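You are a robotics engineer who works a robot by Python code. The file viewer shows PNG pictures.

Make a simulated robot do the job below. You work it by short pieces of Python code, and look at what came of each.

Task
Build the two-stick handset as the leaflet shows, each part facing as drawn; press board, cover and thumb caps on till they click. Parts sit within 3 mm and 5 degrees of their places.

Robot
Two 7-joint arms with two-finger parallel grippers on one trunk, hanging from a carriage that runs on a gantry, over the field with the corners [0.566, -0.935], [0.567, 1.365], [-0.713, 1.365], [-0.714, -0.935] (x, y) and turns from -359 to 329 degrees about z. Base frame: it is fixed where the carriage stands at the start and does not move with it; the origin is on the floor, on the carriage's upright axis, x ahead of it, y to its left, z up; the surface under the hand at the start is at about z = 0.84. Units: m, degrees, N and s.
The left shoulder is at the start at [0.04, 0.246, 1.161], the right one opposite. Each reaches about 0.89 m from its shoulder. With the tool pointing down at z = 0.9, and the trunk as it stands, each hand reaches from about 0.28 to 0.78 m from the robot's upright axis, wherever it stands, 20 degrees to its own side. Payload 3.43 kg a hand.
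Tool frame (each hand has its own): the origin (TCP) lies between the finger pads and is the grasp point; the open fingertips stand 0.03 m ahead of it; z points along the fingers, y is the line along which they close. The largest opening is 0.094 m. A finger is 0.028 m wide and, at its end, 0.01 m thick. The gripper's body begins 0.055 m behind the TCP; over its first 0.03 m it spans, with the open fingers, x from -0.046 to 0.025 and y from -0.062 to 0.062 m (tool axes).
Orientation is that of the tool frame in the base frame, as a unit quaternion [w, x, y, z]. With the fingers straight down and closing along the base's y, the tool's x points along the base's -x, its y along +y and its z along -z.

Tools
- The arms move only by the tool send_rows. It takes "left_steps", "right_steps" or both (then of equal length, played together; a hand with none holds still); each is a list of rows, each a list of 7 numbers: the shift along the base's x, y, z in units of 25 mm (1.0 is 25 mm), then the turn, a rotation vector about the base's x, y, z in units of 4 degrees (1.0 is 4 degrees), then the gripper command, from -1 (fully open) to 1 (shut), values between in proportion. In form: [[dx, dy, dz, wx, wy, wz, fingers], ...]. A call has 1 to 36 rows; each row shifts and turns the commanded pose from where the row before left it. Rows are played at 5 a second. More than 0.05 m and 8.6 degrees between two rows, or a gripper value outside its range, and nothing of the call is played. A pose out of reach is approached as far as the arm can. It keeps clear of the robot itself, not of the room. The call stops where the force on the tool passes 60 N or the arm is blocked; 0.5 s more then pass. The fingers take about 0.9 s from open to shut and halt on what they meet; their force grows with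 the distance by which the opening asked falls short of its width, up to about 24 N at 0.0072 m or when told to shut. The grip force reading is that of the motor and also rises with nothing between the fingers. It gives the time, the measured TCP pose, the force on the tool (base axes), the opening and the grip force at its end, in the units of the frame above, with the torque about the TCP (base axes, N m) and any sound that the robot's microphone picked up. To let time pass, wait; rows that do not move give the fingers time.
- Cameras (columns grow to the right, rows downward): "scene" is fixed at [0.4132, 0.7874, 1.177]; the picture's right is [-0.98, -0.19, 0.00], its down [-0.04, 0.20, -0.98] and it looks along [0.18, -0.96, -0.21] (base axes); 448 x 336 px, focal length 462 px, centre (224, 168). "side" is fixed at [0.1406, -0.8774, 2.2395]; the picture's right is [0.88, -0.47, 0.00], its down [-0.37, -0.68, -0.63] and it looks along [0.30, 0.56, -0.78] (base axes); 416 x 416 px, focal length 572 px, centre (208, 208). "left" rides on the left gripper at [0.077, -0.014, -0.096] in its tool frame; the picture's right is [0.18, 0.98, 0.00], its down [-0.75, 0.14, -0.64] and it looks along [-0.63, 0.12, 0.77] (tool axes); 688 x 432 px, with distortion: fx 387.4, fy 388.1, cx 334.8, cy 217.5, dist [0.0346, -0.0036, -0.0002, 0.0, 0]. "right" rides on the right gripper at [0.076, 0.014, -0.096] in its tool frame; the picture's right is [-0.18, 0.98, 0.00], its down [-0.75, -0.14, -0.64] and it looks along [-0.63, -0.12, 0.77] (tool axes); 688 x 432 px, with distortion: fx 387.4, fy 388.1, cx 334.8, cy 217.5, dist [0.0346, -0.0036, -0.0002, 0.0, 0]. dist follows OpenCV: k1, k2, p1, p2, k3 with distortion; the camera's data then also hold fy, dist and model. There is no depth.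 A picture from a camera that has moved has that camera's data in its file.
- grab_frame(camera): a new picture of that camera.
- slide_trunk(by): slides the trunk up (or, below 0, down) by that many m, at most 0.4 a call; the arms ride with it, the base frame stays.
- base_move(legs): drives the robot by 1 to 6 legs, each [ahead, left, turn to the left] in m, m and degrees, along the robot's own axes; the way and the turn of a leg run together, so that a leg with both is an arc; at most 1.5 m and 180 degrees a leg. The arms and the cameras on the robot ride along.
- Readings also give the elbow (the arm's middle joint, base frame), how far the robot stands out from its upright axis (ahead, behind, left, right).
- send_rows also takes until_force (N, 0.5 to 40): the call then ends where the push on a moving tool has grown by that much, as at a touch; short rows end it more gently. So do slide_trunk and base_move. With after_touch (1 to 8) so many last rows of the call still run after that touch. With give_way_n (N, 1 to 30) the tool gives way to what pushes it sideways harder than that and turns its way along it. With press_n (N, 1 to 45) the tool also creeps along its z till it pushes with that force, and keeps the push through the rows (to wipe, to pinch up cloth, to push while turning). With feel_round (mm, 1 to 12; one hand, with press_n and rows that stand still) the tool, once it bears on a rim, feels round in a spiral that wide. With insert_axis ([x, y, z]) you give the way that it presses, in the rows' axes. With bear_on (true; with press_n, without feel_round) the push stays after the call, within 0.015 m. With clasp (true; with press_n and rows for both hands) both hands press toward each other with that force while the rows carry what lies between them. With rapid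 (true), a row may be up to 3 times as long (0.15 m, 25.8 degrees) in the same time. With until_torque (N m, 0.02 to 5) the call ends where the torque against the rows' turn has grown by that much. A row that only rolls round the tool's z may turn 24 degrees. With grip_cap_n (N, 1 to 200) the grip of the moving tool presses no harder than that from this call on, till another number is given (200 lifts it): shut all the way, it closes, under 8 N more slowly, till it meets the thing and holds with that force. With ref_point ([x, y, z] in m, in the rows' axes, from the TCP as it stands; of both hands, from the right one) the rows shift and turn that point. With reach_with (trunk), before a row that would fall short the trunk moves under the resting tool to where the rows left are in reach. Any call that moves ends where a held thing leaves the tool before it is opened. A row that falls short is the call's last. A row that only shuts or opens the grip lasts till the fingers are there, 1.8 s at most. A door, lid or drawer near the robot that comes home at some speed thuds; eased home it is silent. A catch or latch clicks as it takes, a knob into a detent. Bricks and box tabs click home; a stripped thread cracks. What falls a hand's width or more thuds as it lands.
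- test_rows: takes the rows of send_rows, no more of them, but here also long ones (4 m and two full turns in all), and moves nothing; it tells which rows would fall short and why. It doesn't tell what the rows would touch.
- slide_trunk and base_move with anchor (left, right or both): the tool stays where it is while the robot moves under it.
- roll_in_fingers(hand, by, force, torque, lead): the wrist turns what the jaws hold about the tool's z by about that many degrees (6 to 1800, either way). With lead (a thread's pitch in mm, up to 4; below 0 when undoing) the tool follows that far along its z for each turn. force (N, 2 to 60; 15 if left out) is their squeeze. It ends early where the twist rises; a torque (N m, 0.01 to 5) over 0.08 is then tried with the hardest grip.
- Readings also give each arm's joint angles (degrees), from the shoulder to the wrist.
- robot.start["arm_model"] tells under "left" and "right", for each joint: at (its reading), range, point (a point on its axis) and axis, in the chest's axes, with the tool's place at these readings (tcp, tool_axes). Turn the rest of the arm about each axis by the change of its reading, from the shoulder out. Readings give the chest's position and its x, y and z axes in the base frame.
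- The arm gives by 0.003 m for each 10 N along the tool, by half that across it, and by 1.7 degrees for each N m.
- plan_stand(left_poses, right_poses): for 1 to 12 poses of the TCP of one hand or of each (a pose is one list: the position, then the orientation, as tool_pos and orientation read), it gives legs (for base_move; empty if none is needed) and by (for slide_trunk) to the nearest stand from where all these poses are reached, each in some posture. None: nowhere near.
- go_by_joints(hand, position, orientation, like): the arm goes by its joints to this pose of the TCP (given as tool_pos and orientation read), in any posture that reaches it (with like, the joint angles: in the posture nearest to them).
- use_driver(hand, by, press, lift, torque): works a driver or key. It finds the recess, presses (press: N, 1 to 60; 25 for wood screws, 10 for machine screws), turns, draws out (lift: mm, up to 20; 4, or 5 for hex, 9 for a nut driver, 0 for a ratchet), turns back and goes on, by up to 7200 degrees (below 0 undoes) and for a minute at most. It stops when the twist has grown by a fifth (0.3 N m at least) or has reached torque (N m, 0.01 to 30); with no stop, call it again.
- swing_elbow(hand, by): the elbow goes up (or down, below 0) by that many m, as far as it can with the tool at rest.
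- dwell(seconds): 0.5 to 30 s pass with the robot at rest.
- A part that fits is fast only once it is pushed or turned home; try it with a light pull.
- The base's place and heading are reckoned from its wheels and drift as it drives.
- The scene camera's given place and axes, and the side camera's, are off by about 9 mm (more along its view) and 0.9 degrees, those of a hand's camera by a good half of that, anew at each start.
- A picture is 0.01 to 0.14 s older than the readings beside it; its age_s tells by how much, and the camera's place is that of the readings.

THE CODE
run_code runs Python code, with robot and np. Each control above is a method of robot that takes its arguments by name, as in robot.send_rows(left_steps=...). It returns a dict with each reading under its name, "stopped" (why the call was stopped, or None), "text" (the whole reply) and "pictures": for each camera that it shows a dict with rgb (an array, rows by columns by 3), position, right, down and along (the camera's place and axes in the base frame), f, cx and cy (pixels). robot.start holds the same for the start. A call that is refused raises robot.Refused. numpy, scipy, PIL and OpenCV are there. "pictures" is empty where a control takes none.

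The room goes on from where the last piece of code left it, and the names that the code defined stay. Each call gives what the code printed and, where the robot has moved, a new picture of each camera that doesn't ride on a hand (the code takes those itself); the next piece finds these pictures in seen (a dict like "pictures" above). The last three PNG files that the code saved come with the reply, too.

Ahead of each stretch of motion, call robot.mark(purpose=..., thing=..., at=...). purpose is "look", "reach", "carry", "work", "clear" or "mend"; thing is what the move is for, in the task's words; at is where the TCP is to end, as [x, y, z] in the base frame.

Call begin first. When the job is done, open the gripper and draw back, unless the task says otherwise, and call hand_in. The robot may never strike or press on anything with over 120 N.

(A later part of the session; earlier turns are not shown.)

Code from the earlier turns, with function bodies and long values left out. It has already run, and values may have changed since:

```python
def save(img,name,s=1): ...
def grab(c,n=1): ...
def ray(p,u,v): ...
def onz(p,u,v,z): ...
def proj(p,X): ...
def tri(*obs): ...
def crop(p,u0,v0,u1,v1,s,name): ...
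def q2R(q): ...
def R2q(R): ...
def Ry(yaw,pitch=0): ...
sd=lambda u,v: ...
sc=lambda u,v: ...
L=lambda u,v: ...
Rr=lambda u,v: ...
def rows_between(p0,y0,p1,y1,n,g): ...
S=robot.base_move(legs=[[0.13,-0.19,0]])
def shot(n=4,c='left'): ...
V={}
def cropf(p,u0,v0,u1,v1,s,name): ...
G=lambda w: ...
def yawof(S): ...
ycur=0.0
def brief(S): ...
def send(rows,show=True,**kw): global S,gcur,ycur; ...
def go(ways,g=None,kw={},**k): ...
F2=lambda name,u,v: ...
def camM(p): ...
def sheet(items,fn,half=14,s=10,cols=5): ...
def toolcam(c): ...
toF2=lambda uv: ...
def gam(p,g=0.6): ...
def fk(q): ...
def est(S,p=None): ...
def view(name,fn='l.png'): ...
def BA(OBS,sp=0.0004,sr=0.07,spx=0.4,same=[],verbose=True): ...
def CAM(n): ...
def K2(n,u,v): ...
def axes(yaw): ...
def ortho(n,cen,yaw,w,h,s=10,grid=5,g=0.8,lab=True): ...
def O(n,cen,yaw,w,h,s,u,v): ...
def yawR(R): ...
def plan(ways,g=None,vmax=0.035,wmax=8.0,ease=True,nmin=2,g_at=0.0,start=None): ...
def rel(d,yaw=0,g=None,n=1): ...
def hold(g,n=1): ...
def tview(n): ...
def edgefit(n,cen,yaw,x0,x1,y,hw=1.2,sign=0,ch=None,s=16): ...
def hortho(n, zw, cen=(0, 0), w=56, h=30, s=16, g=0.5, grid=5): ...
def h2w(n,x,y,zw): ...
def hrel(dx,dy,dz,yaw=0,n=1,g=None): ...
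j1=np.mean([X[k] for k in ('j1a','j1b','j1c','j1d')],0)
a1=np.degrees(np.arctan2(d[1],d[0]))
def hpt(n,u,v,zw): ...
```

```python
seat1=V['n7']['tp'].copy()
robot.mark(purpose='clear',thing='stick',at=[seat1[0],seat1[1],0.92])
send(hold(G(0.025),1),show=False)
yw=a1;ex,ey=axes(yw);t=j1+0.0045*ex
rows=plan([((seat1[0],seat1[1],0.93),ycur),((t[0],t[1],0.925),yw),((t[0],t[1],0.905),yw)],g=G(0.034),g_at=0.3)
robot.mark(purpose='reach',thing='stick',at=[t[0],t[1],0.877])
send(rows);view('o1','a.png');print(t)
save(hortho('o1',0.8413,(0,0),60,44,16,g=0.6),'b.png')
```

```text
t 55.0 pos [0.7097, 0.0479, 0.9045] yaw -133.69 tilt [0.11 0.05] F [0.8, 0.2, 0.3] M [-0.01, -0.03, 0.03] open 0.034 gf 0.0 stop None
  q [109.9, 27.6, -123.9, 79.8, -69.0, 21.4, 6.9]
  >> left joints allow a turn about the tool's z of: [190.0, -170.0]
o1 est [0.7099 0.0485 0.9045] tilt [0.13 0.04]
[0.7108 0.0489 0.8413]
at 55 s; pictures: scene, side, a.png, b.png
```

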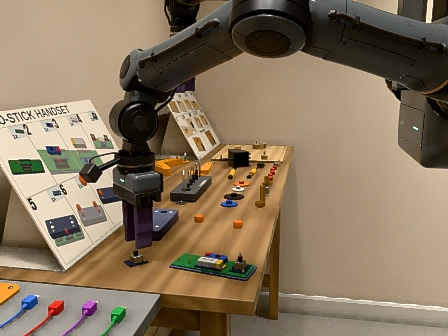

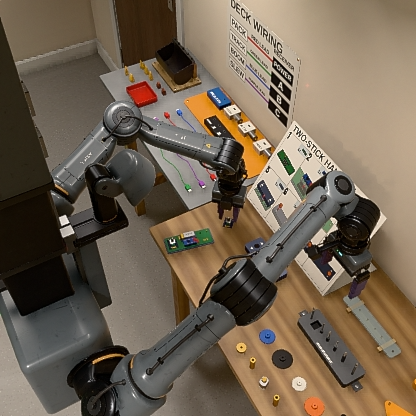

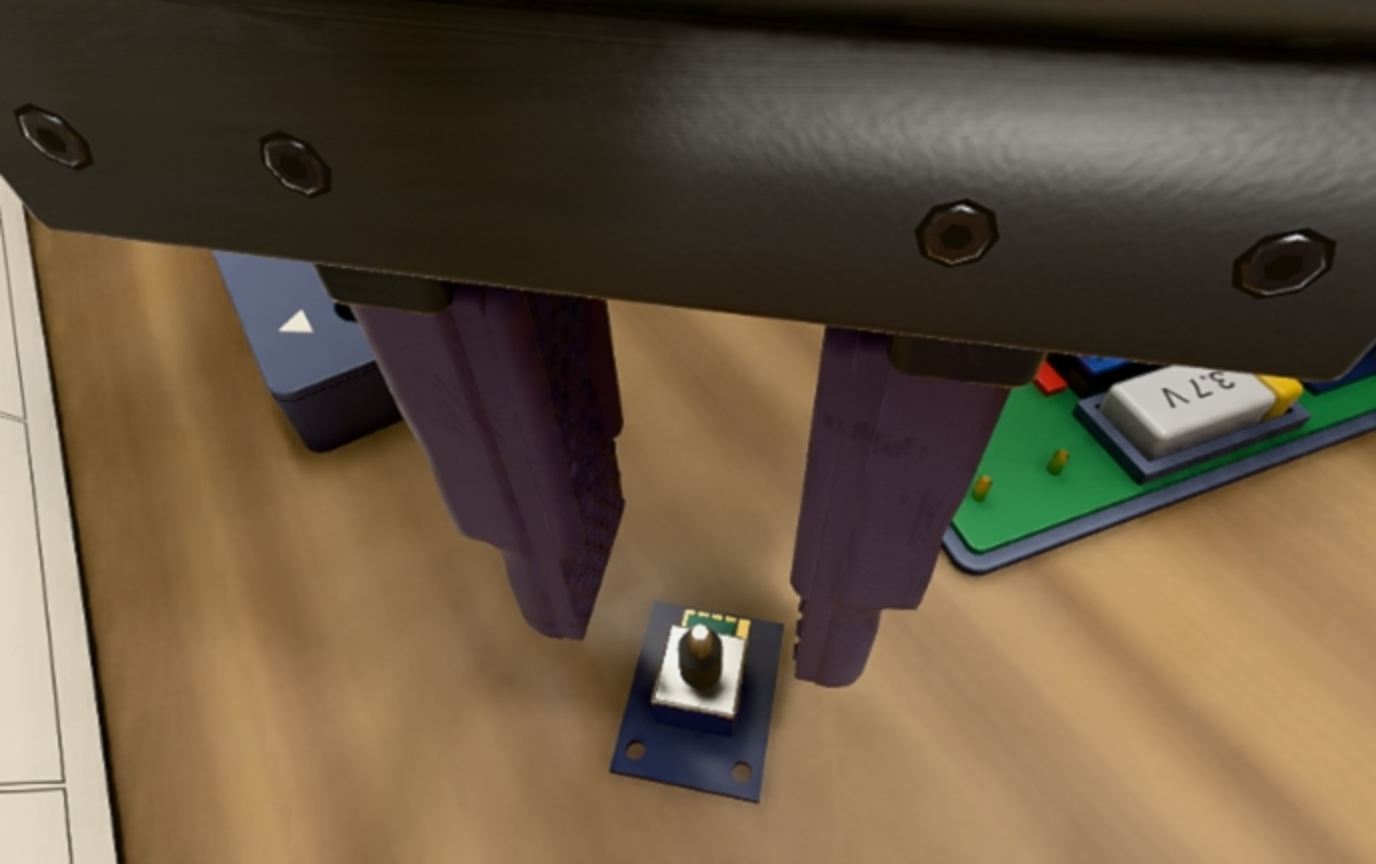

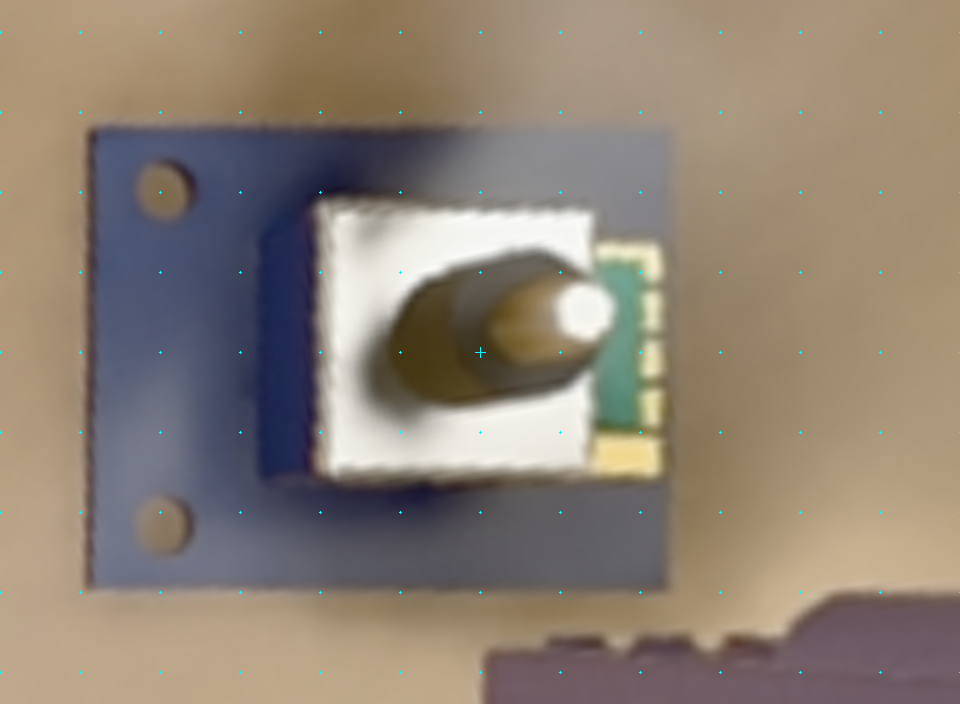

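```python
send(hrel(-1.2,-0.4,-18,n=2)+hrel(0,0,-9.5,n=2,g=G(0.028))+hold(G(0.028))+hold(1.0,1));view('o2',None)
save(hortho('o2',0.8413,(0,0),60,44,16,g=0.6),'c.png')
assert 0.013<S['left_opening']<0.017
BY=-11.6;bx,by=axes(BY);t=seat1+0.1*bx-0.001*by;yw=BY-90
robot.mark(purpose='carry',thing='stick',at=[t[0],t[1],0.884])
p0=V['o2']['tp']
go([((p0[0],p0[1],0.918),ycur),((t[0],t[1],0.918),yw),((t[0],t[1],0.911),yw)]);view('o3','a.png');print(t)
zh=0.8413-p0[2];print(zh)
save(np.hstack([ortho(tview('o3'),(-0.019,-0.005,zh),0,30,54,16,g=0.6),hortho('o3',0.8545,(-0.019,-0.005),30,54,16,g=0.7)]),'b.png')
```

```text
t 56.6 pos [0.7106, 0.0504, 0.8773] yaw -133.59 tilt [-0.05  0.11] F [-0.5, -0.3, -0.3] M [-0.02, 0.02, 0.02] open 0.0151 gf 24.1 stop None
  q [107.7, 26.9, -125.9, 78.8, -65.7, 20.6, 7.4]
  >> left joints allow a turn about the tool's z of: [190.0, -170.0]
o2 est [0.7115 0.0499 0.8765] tilt [-0.02  0.06]
t 58.4 pos [0.6185, 0.0345, 0.9108] yaw -101.44 tilt [0.19 0.31] F [-0.1, 0.1, -0.2] M [0.03, -0.04, 0.01] open 0.0151 gf 23.9 stop None
  q [111.5, 37.9, -117.0, 103.8, -73.2, 12.9, 51.8]
  >> left joints allow a turn about the tool's z of: [230.0, -120.0]
o3 est [0.6195 0.0326 0.9113] tilt [0.16 0.29]
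[0.6211 0.0327 0.8835]
-0.03515850081289129
at 58 s; pictures: scene, side, c.png, a.png, b.png
```

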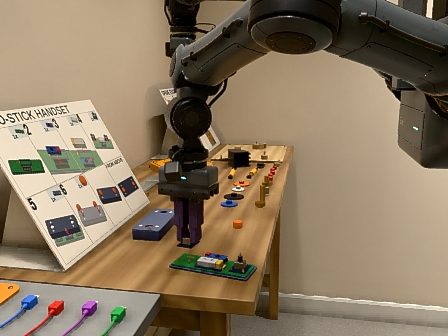

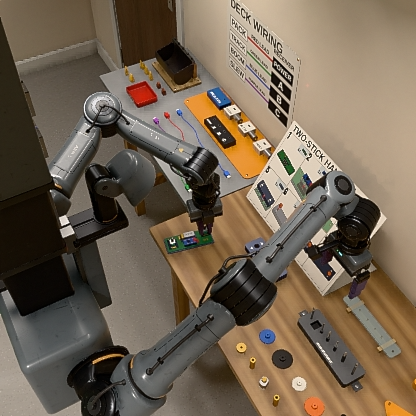

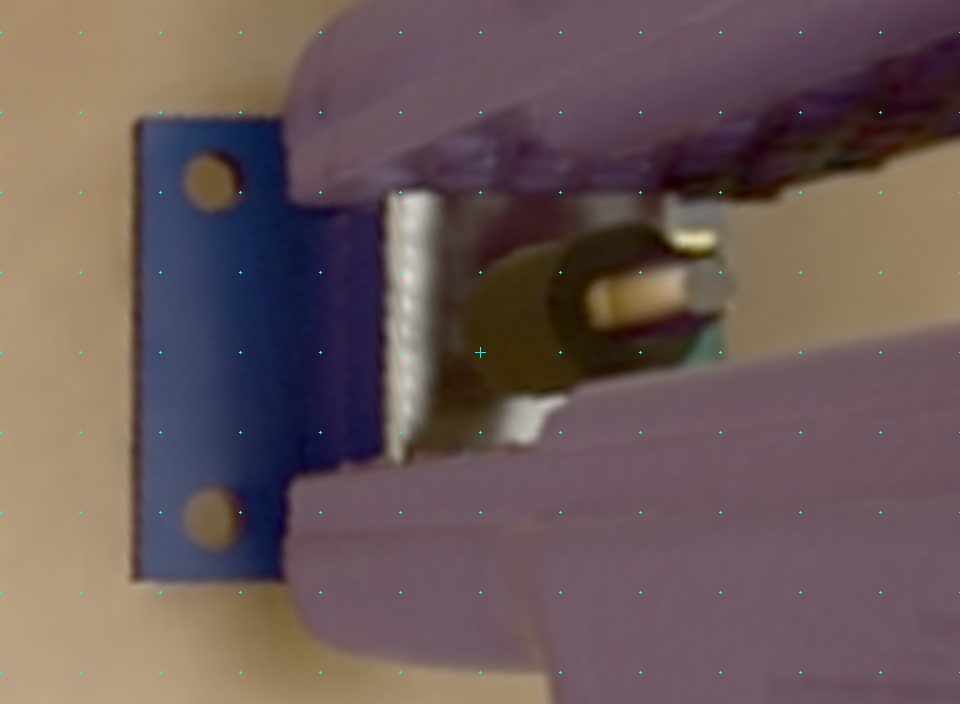

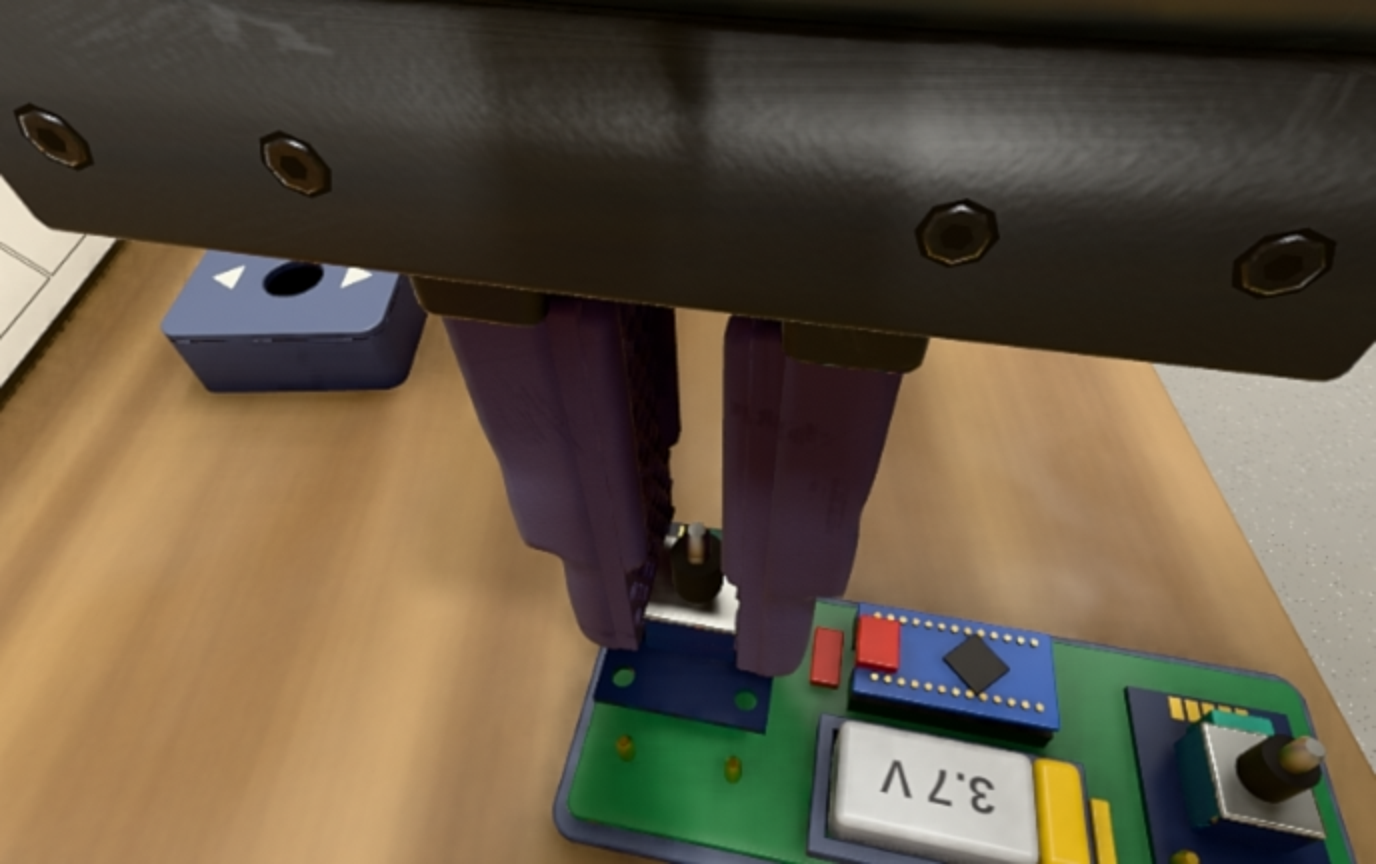

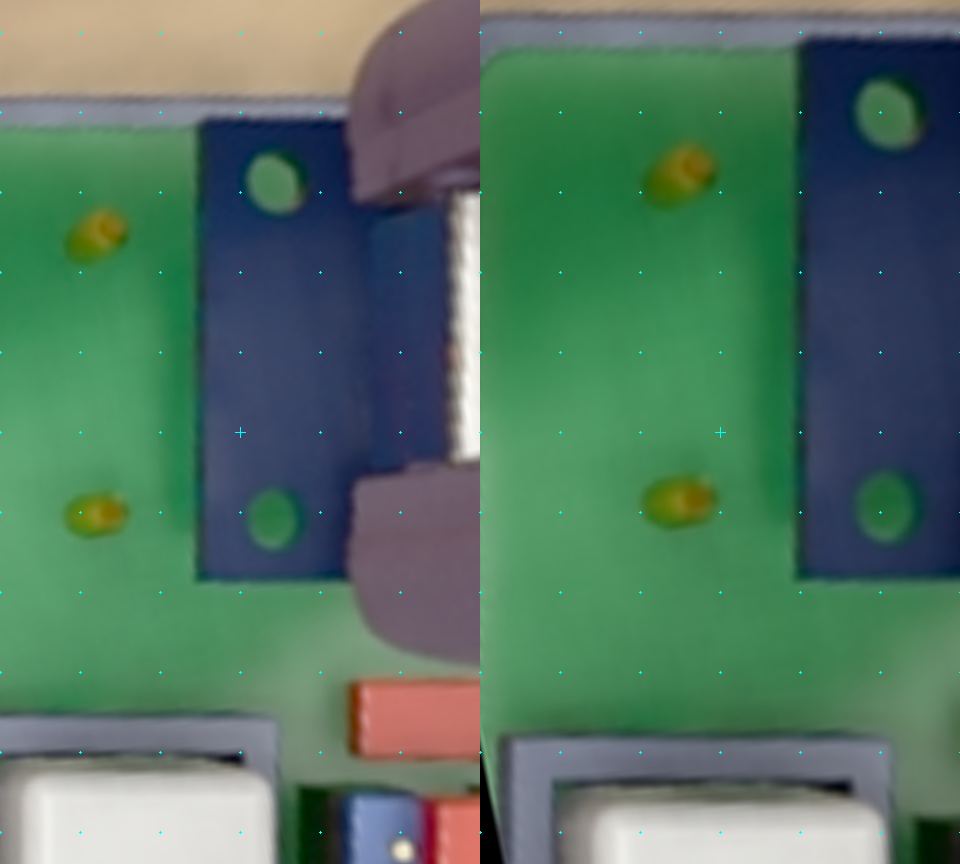

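```python
send(hrel(-3.9,1.05,-10,yaw=-0.2,n=2)+hrel(0,0,-7,n=2));view('o4',None)
save(np.hstack([hortho(n,0.8515,(-0.019,-0.005),44,60,14,g=0.6) for n in ('o3','o4')]),'b.png')
```

```text
t 59.5 pos [0.6219, 0.037, 0.8936] yaw -101.61 tilt [0.03 0.32] F [-0.4, 0.1, -1.0] M [0.0, -0.01, -0.01] open 0.0151 gf 24.0 stop None
  q [109.6, 37.9, -117.7, 102.7, -72.0, 11.5, 50.8]
  >> left joints allow a turn about the tool's z of: [230.0, -120.0]
o4 est [0.6222 0.0363 0.8943] tilt [0.08 0.31]
at 60 s; pictures: scene, side, b.png
```

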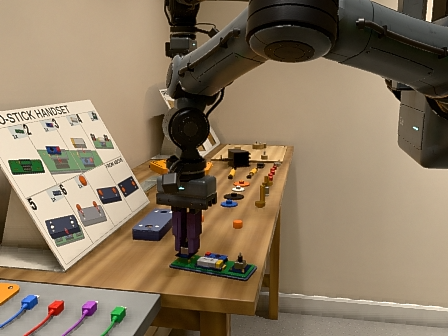

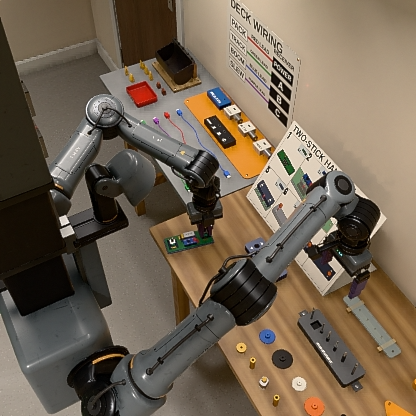

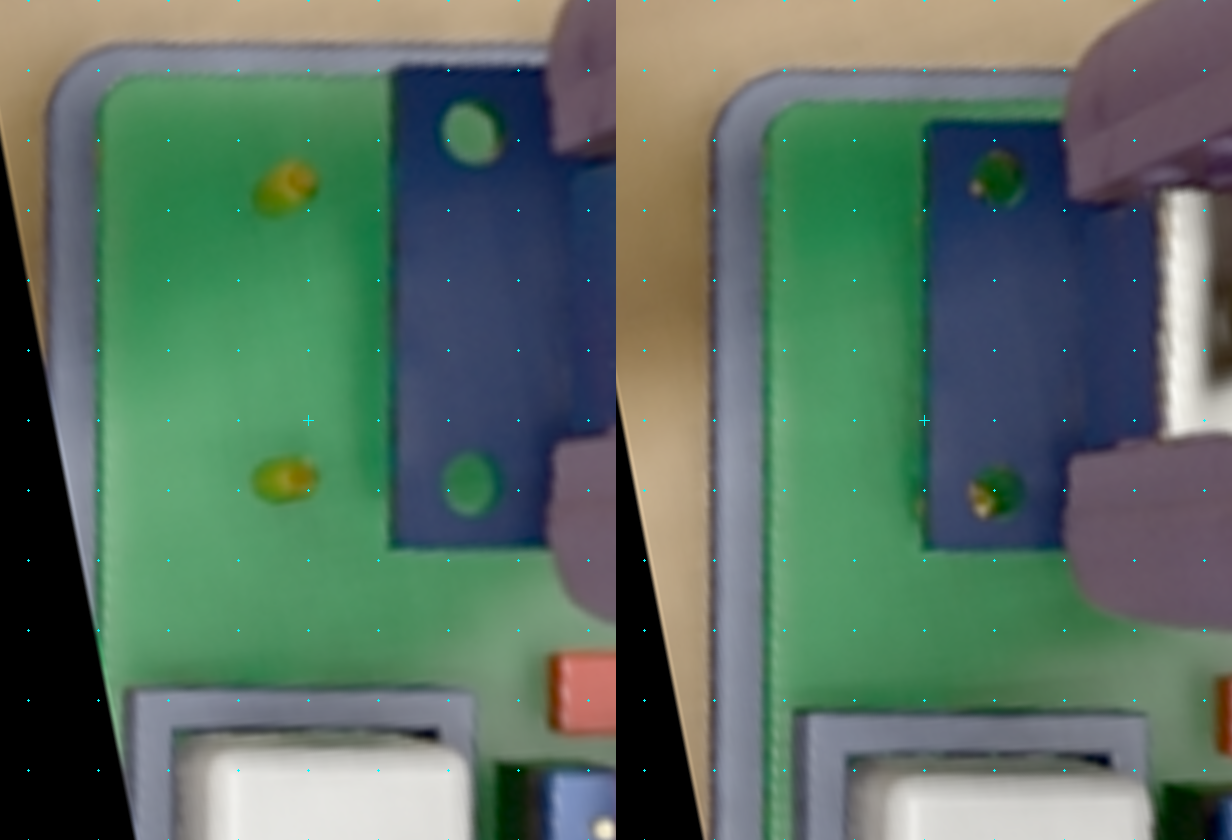

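```python
send(hrel(0.1,-0.9,-1,n=1)+hrel(0,0,-3,n=2),until_force=3);view('o5',None)
save(np.hstack([ortho(tview('o5'),(-0.0167,0,zh),0,30,42,20,g=0.6),hortho('o5',0.8515,(-0.019,-0.005),44,60,14,g=0.6)]),'b.png')
```

```text
t 60.4 pos [0.6201, 0.0362, 0.8903] yaw -101.61 tilt [0.19 0.31] F [0.2, -0.2, -0.4] M [-0.02, -0.04, -0.03] open 0.0151 gf 23.5 stop None
  q [109.2, 38.0, -117.8, 102.9, -71.6, 11.0, 50.9]
  >> left joints allow a turn about the tool's z of: [230.0, -120.0]
o5 est [0.6211 0.0358 0.8904] tilt [0.17 0.28]
at 60 s; pictures: scene, side, b.png
```

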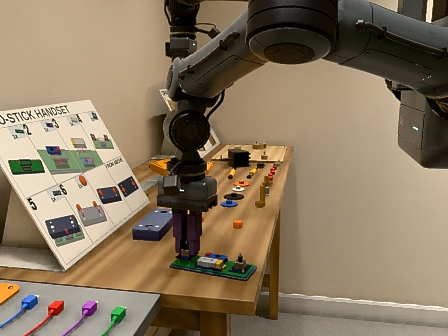

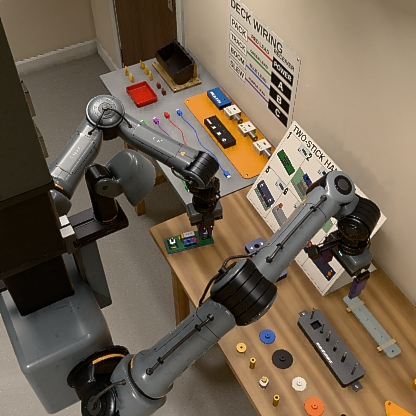

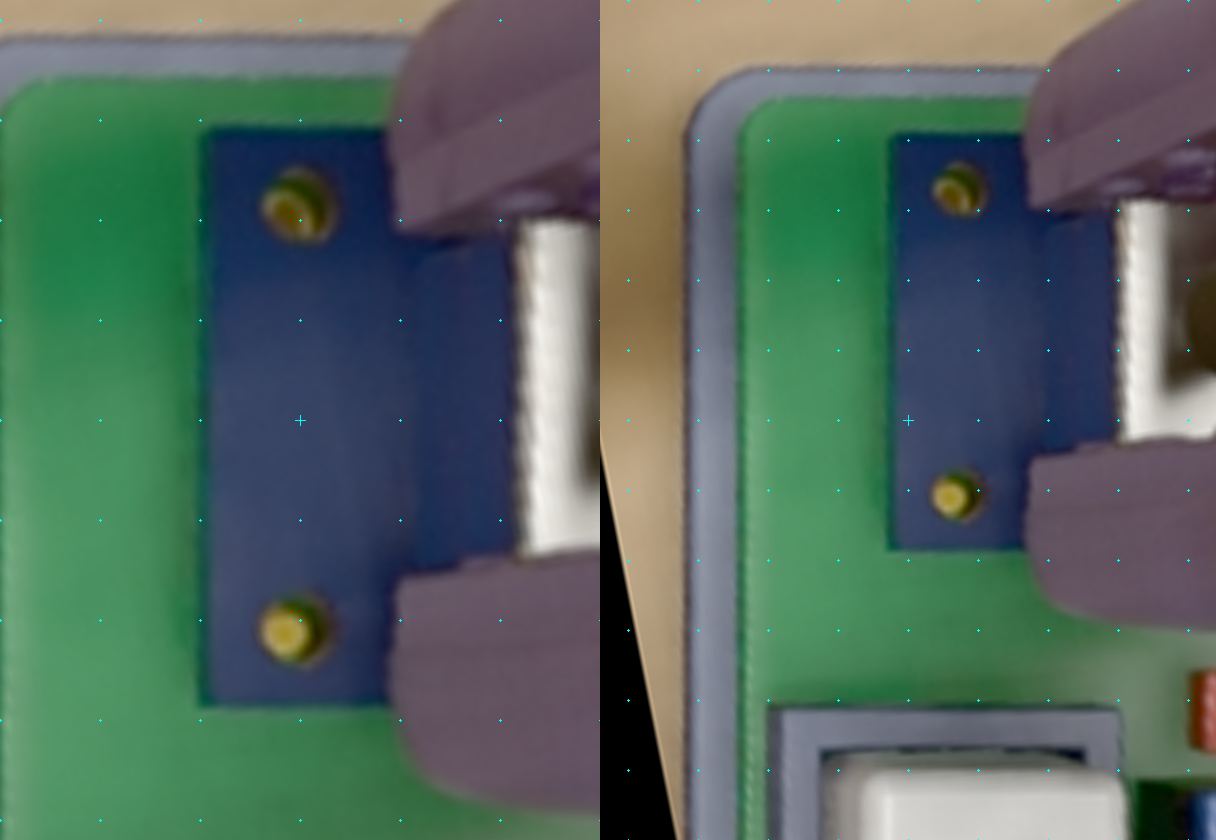

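```python
send(hrel(-0.4,-0.2,-1.5,n=1)+hrel(0,0,-8,n=5),until_force=4);view('o6','a.png')
print('tri L',tri(K2('l2',666,481),K2('l3',289,555),K2('o1',297,324),K2('o3',231,277)))
print('hole',tri(K2('l2',700,483),K2('o3',293,279)))
cv_=np.array([0.7425,-0.1215,0.862])
save(np.vstack([ortho(n,cv_,90,170,74,6,g=0.7) for n in ('l2','l3','o3')]),'b.png')
```

```text
t 62.2 pos [0.62, 0.0364, 0.8828] yaw -101.61 tilt [0.19 0.31] F [0.5, -0.8, 0.3] M [-0.01, 0.01, -0.01] open 0.0151 gf 24.4 stop stopped in row 6 (left hand): the force on the tool changed by as much as was asked; the commanded pose now lies on the row's line, as far along as the tool got
  q [108.4, 38.0, -118.0, 102.7, -71.1, 10.3, 50.7]
  >> left joints allow a turn about the tool's z of: [230.0, -120.0]
  >> stopped in row 6 (left hand): the force on the tool changed by as much as was asked; the commanded pose now lies on the row's line, as far along as the tool got
o6 est [0.621  0.0365 0.8832] tilt [0.13 0.3 ]
tri L (array([ 0.7531, -0.0778,  0.8629]), [0.0006, 0.0006, 0.0008, 0.0003])
hole (array([ 0.7353, -0.0771,  0.8632]), [0.0006, 0.0006])
at 62 s; pictures: scene, side, a.png, b.png
```

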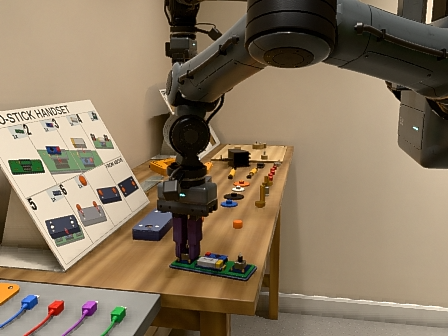

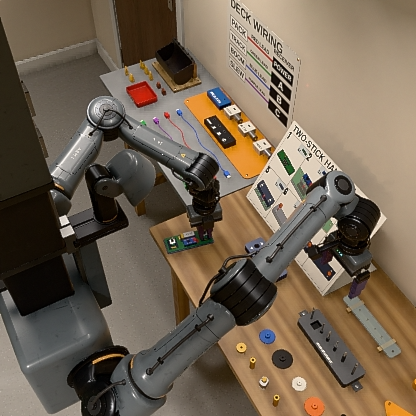

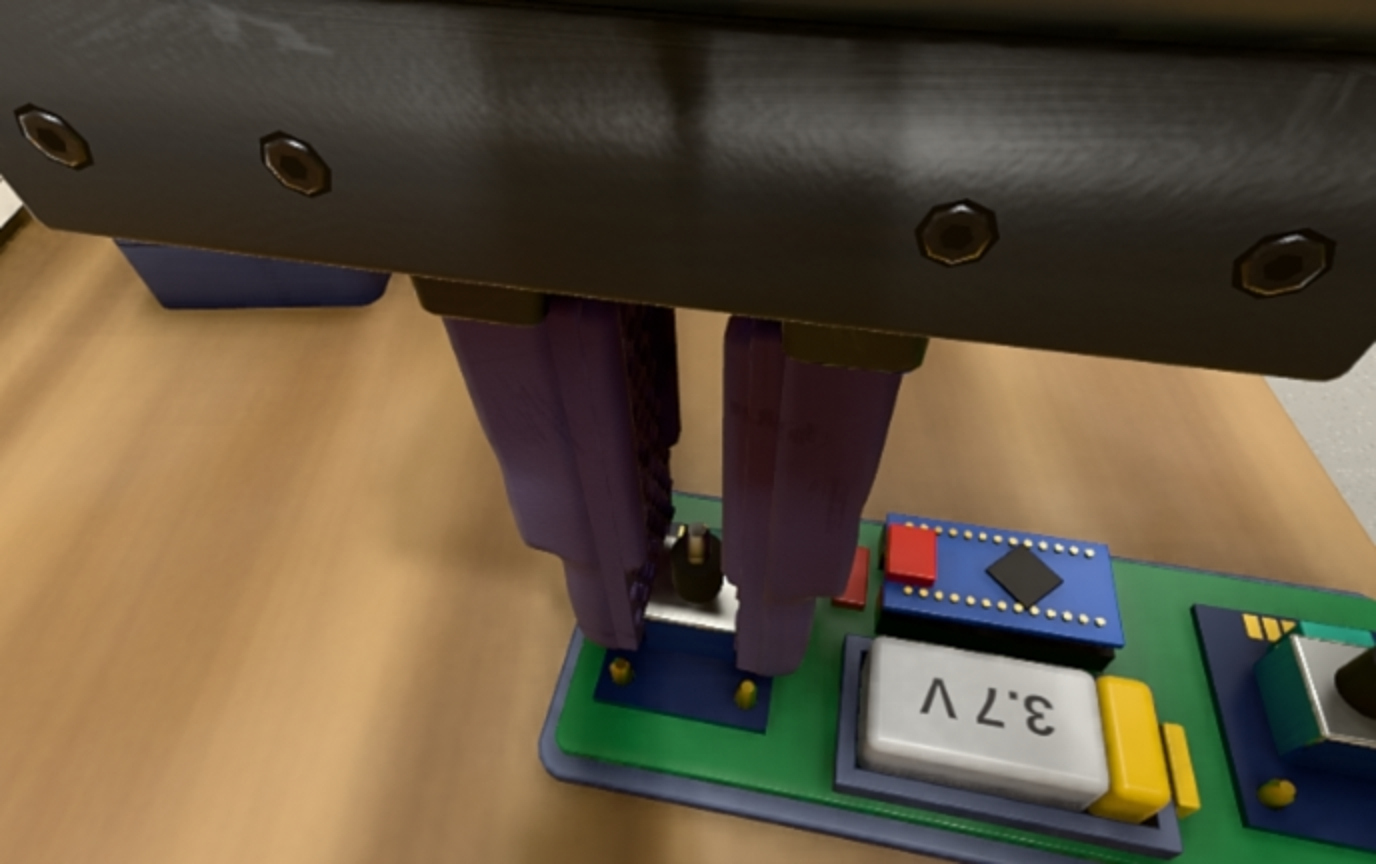

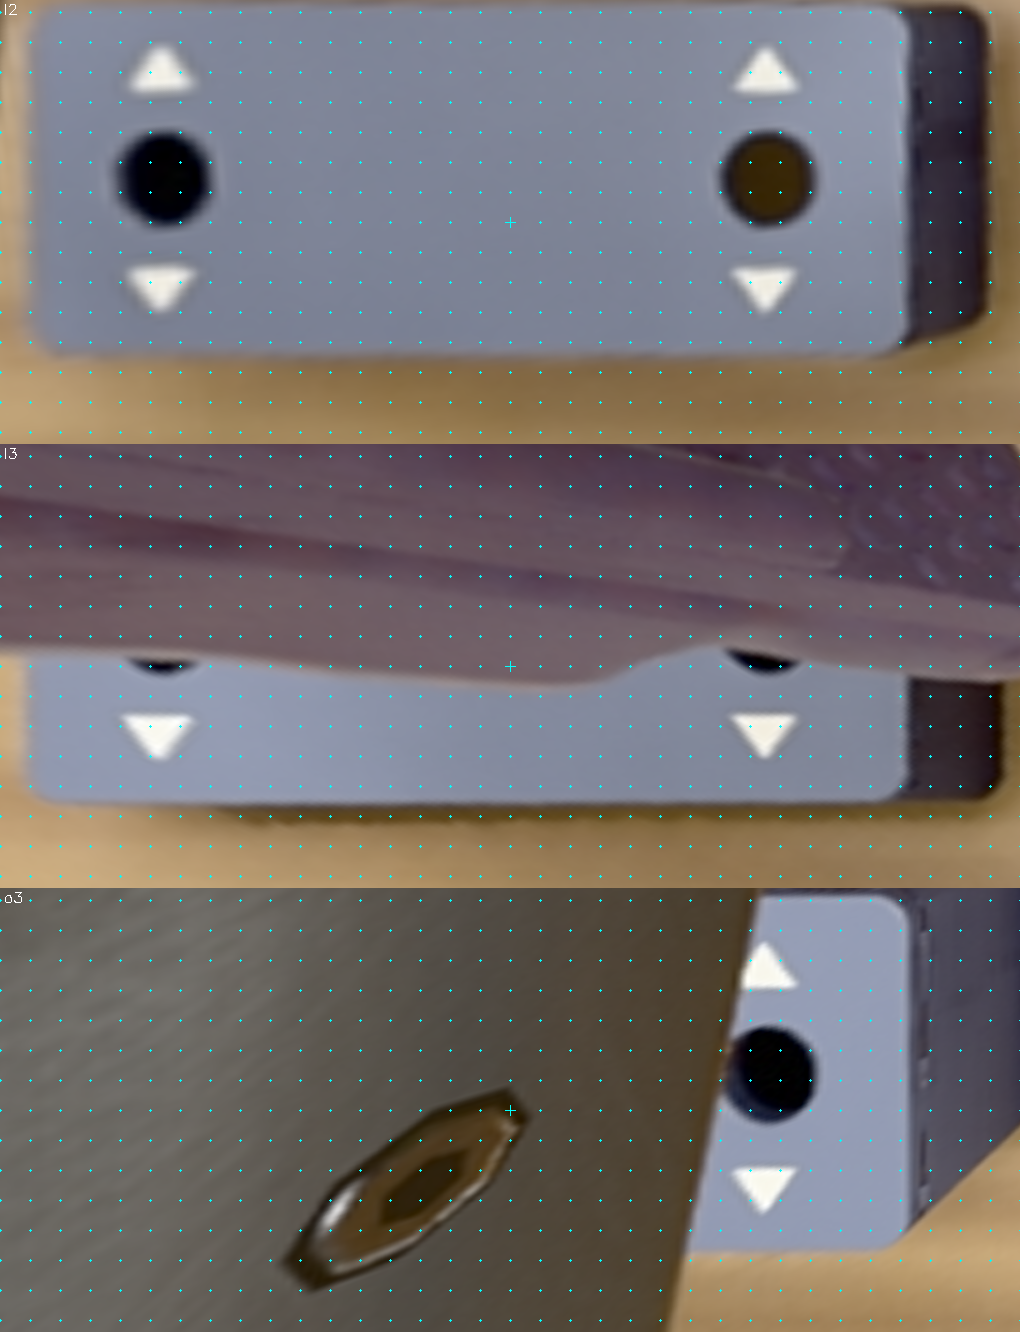

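```python
tv=tview('o6')
for z in (-0.016,-0.019,-0.022):
    xs=np.arange(-70,70,0.5);uv=toF2(proj(tv,np.stack([xs/1e3,0*xs,0*xs+z],1)))
    ok=(uv[:,1]<862)&(uv[:,1]>292+(uv[:,0]-530)*24/220);print(z,xs[ok].min(),xs[ok].max())
B0=np.array([0.5735,0.0497,0])
save(np.vstack([ortho(n,(B0[0],B0[1],0.8465),-11.7,160,70,8,g=0.7) for n in ('n5','o6')]),'a.png')
save(np.vstack([ortho(n,(B0[0]+0.003,B0[1],0.8465),-11.4,160,70,8,g=0.7) for n in ('m5','n3')]),'b.png')
cropf(gam(V['n3']),0,160,220,310,6,'c.png')
```

```text
-0.016 -46.5 55.5
-0.019 -46.0 59.0
-0.022 -45.5 62.0
at 62 s; pictures: a.png, b.png, c.png
```

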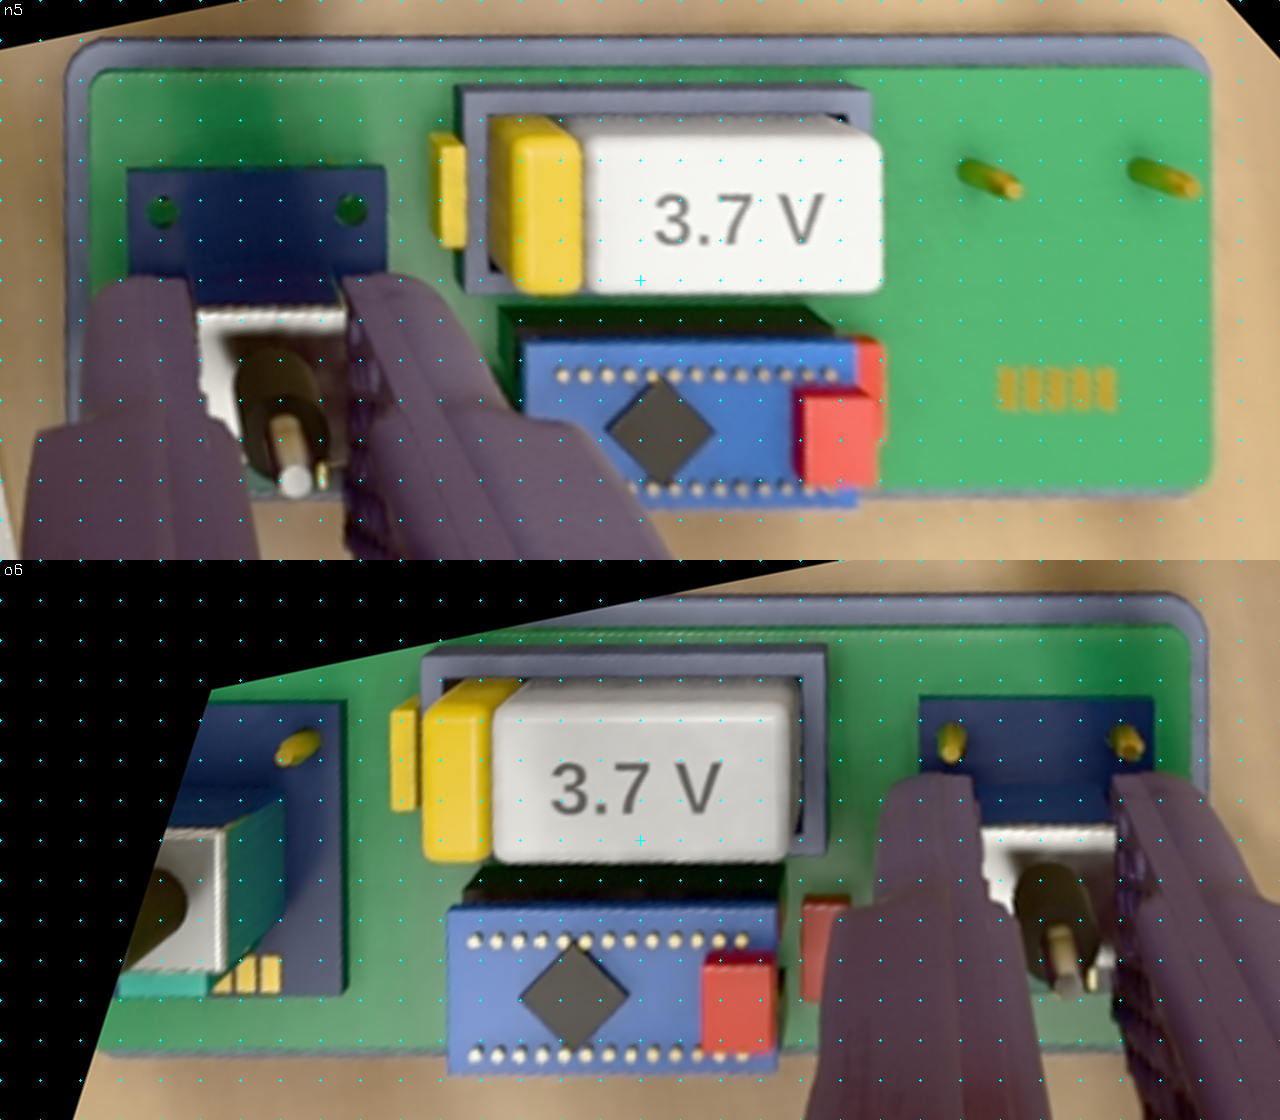

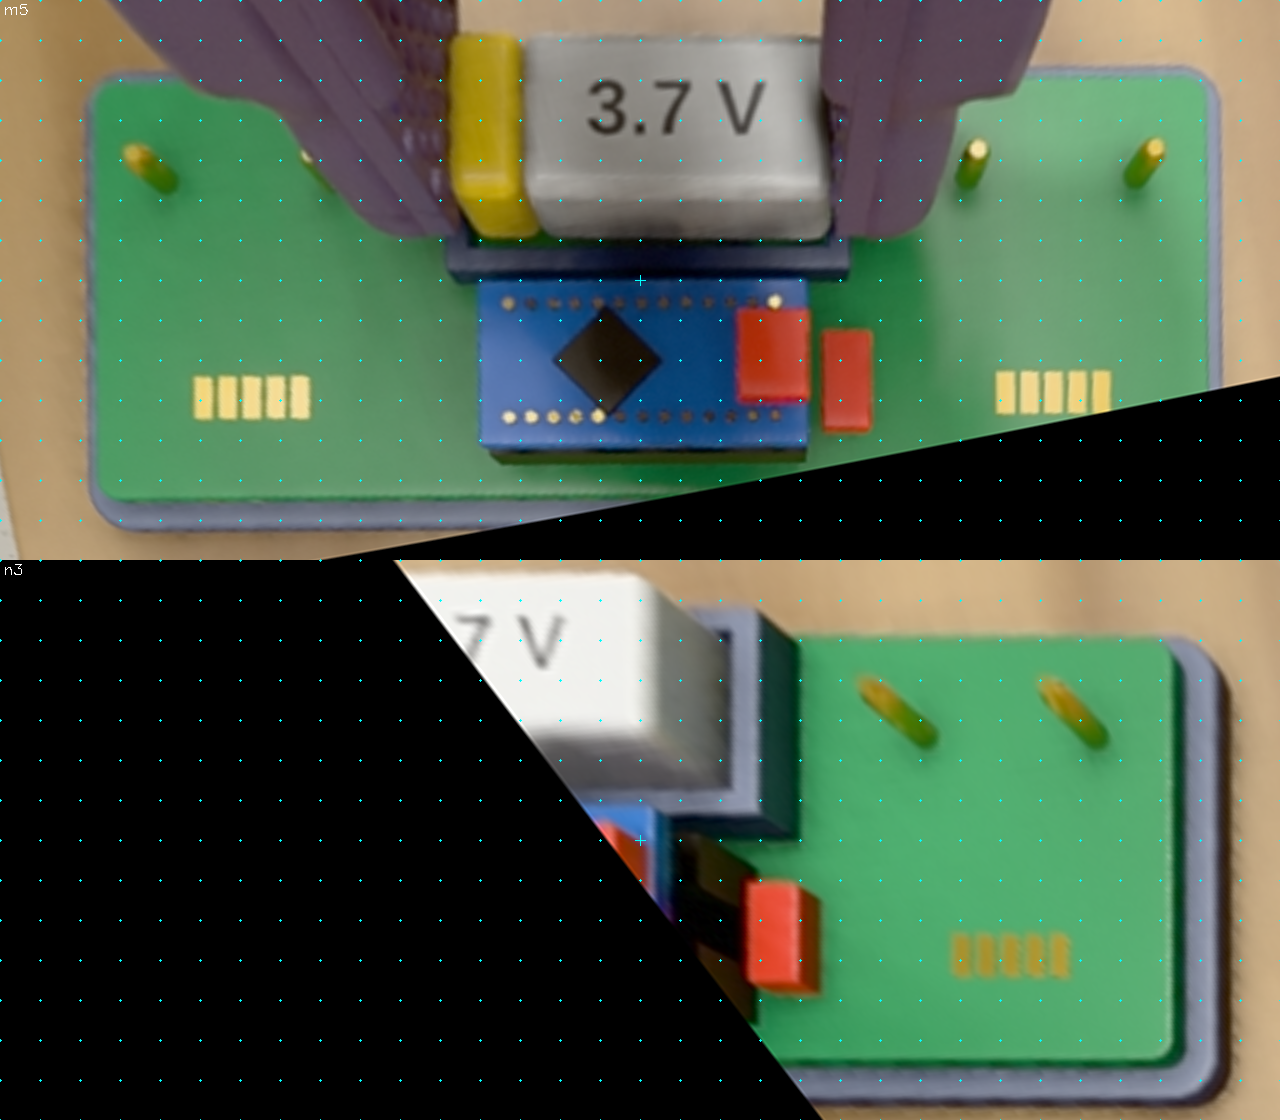

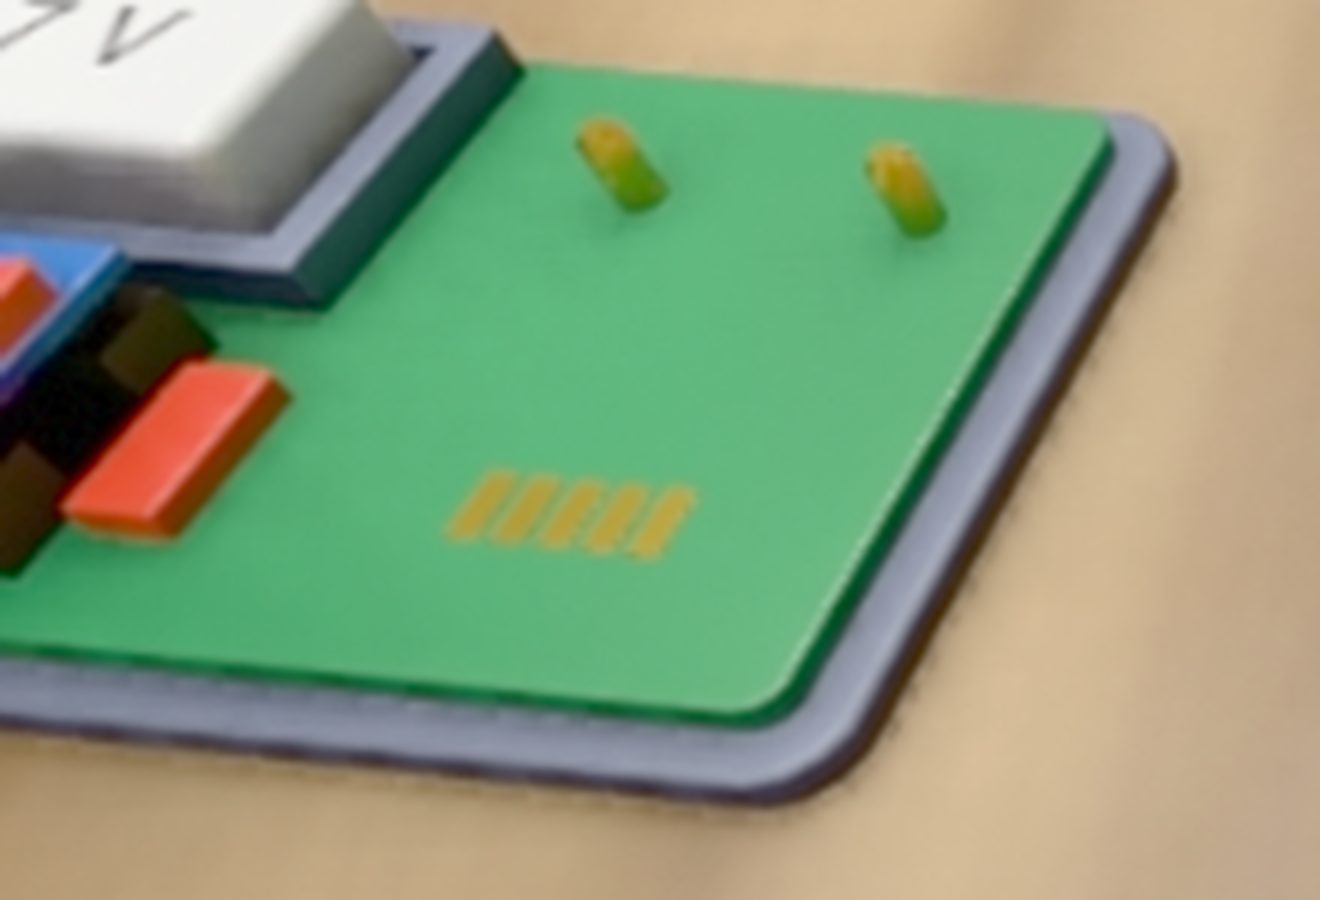

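```python
seat2=V['o6']['tp'].copy()
robot.mark(purpose='clear',thing='stick',at=[seat2[0],seat2[1],0.925])
send(hold(G(0.025),1),show=False)
t=np.array([0.7353,-0.1288+0.008,0]);yw=-90
rows=plan([((seat2[0],seat2[1],0.93),ycur),((t[0],t[1],0.925),yw),((t[0],t[1],0.903),yw)],g=G(0.078),g_at=0.25)
print(robot.test_rows(left_steps=rows+rel((0,0,-0.022)))['text'])
robot.mark(purpose='reach',thing='cover',at=[t[0],t[1],0.881])
send(rows);view('p1','a.png');print(t)
save(hortho('p1',0.8627,(0.015,0),160,76,8,g=0.7),'b.png')
```

```text
every row is in reach
t 65.2 pos [0.7349, -0.1208, 0.9039] yaw -90.16 tilt [-0.24  0.08] F [0.1, -0.1, 0.0] M [-0.02, 0.0, -0.01] open 0.0778 gf 0.1 stop None
  q [103.8, 3.0, -118.5, 59.1, -72.9, 26.1, 55.9]
  >> left joints allow a turn about the tool's z of: [250.0, -120.0]
p1 est [ 0.7352 -0.1213  0.9041] tilt [-0.2  -0.03]
[ 0.7353 -0.1208  0.    ]
at 65 s; pictures: scene, side, a.png, b.png
```

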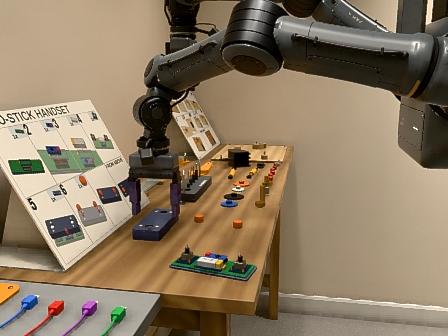

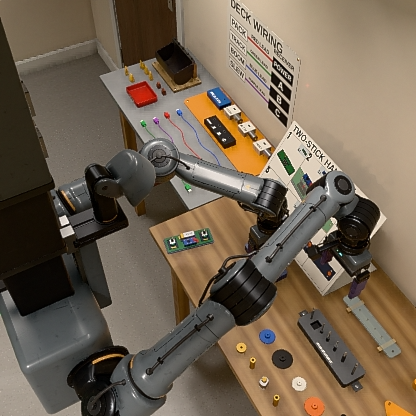

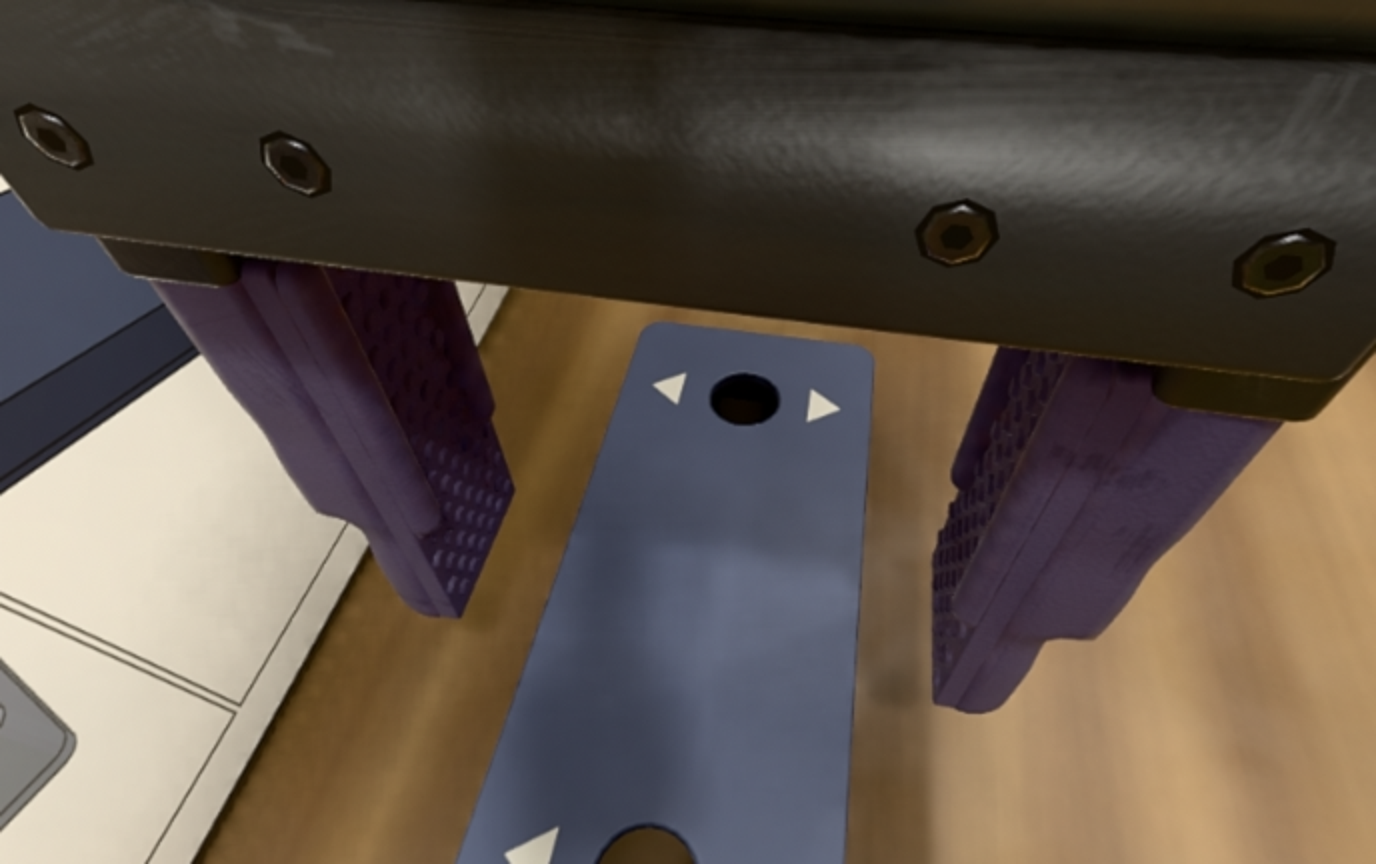

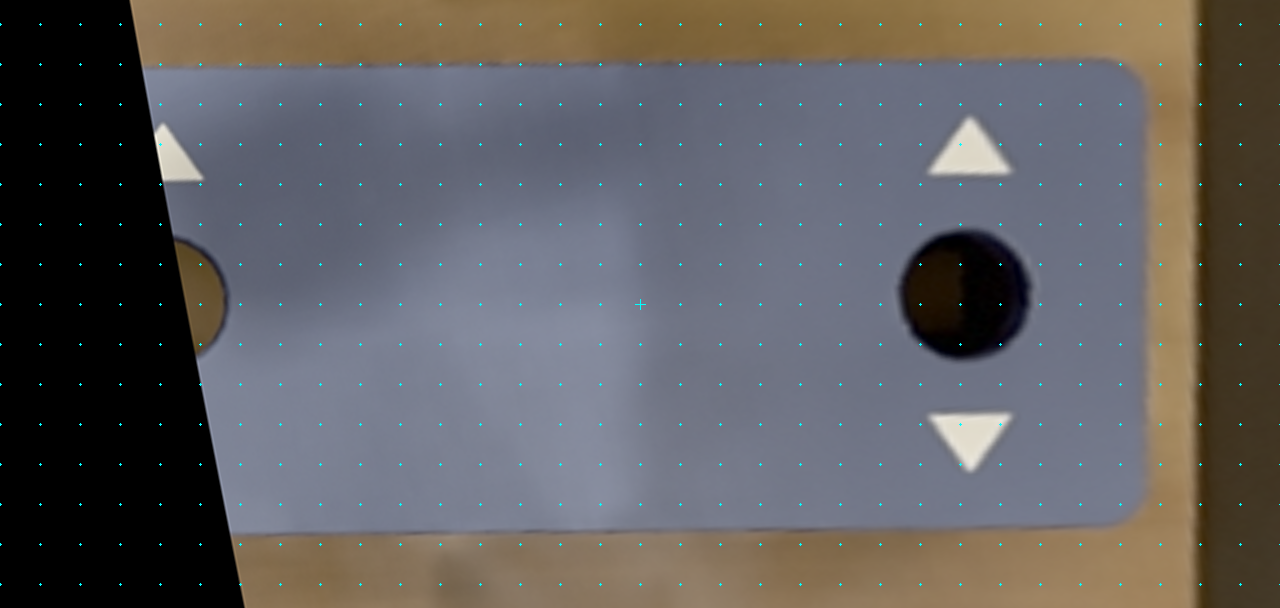

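```python
send(hrel(-2.0,0.7,-14,yaw=0.5,n=2)+hrel(0,0,-8.5,n=2,g=G(0.070))+hold(G(0.070))+hold(1.0,1));view('p2','a.png')
save(hortho('p2',0.8627,(0.008,0),130,76,10,g=0.7),'b.png')
```

```text
t 67.5 pos [0.7354, -0.1199, 0.879] yaw -89.68 tilt [-0.16 -0.  ] F [-0.8, -0.5, -0.7] M [-0.02, -0.03, 0.0] open 0.0584 gf 23.8 stop None
  q [102.2, 2.7, -120.8, 59.2, -69.6, 25.8, 57.6]
  >> left joints allow a turn about the tool's z of: [250.0, -120.0]
p2 est [ 0.7363 -0.1201  0.8795] tilt [-0.11 -0.04]
at 68 s; pictures: scene, side, a.png, b.png
```

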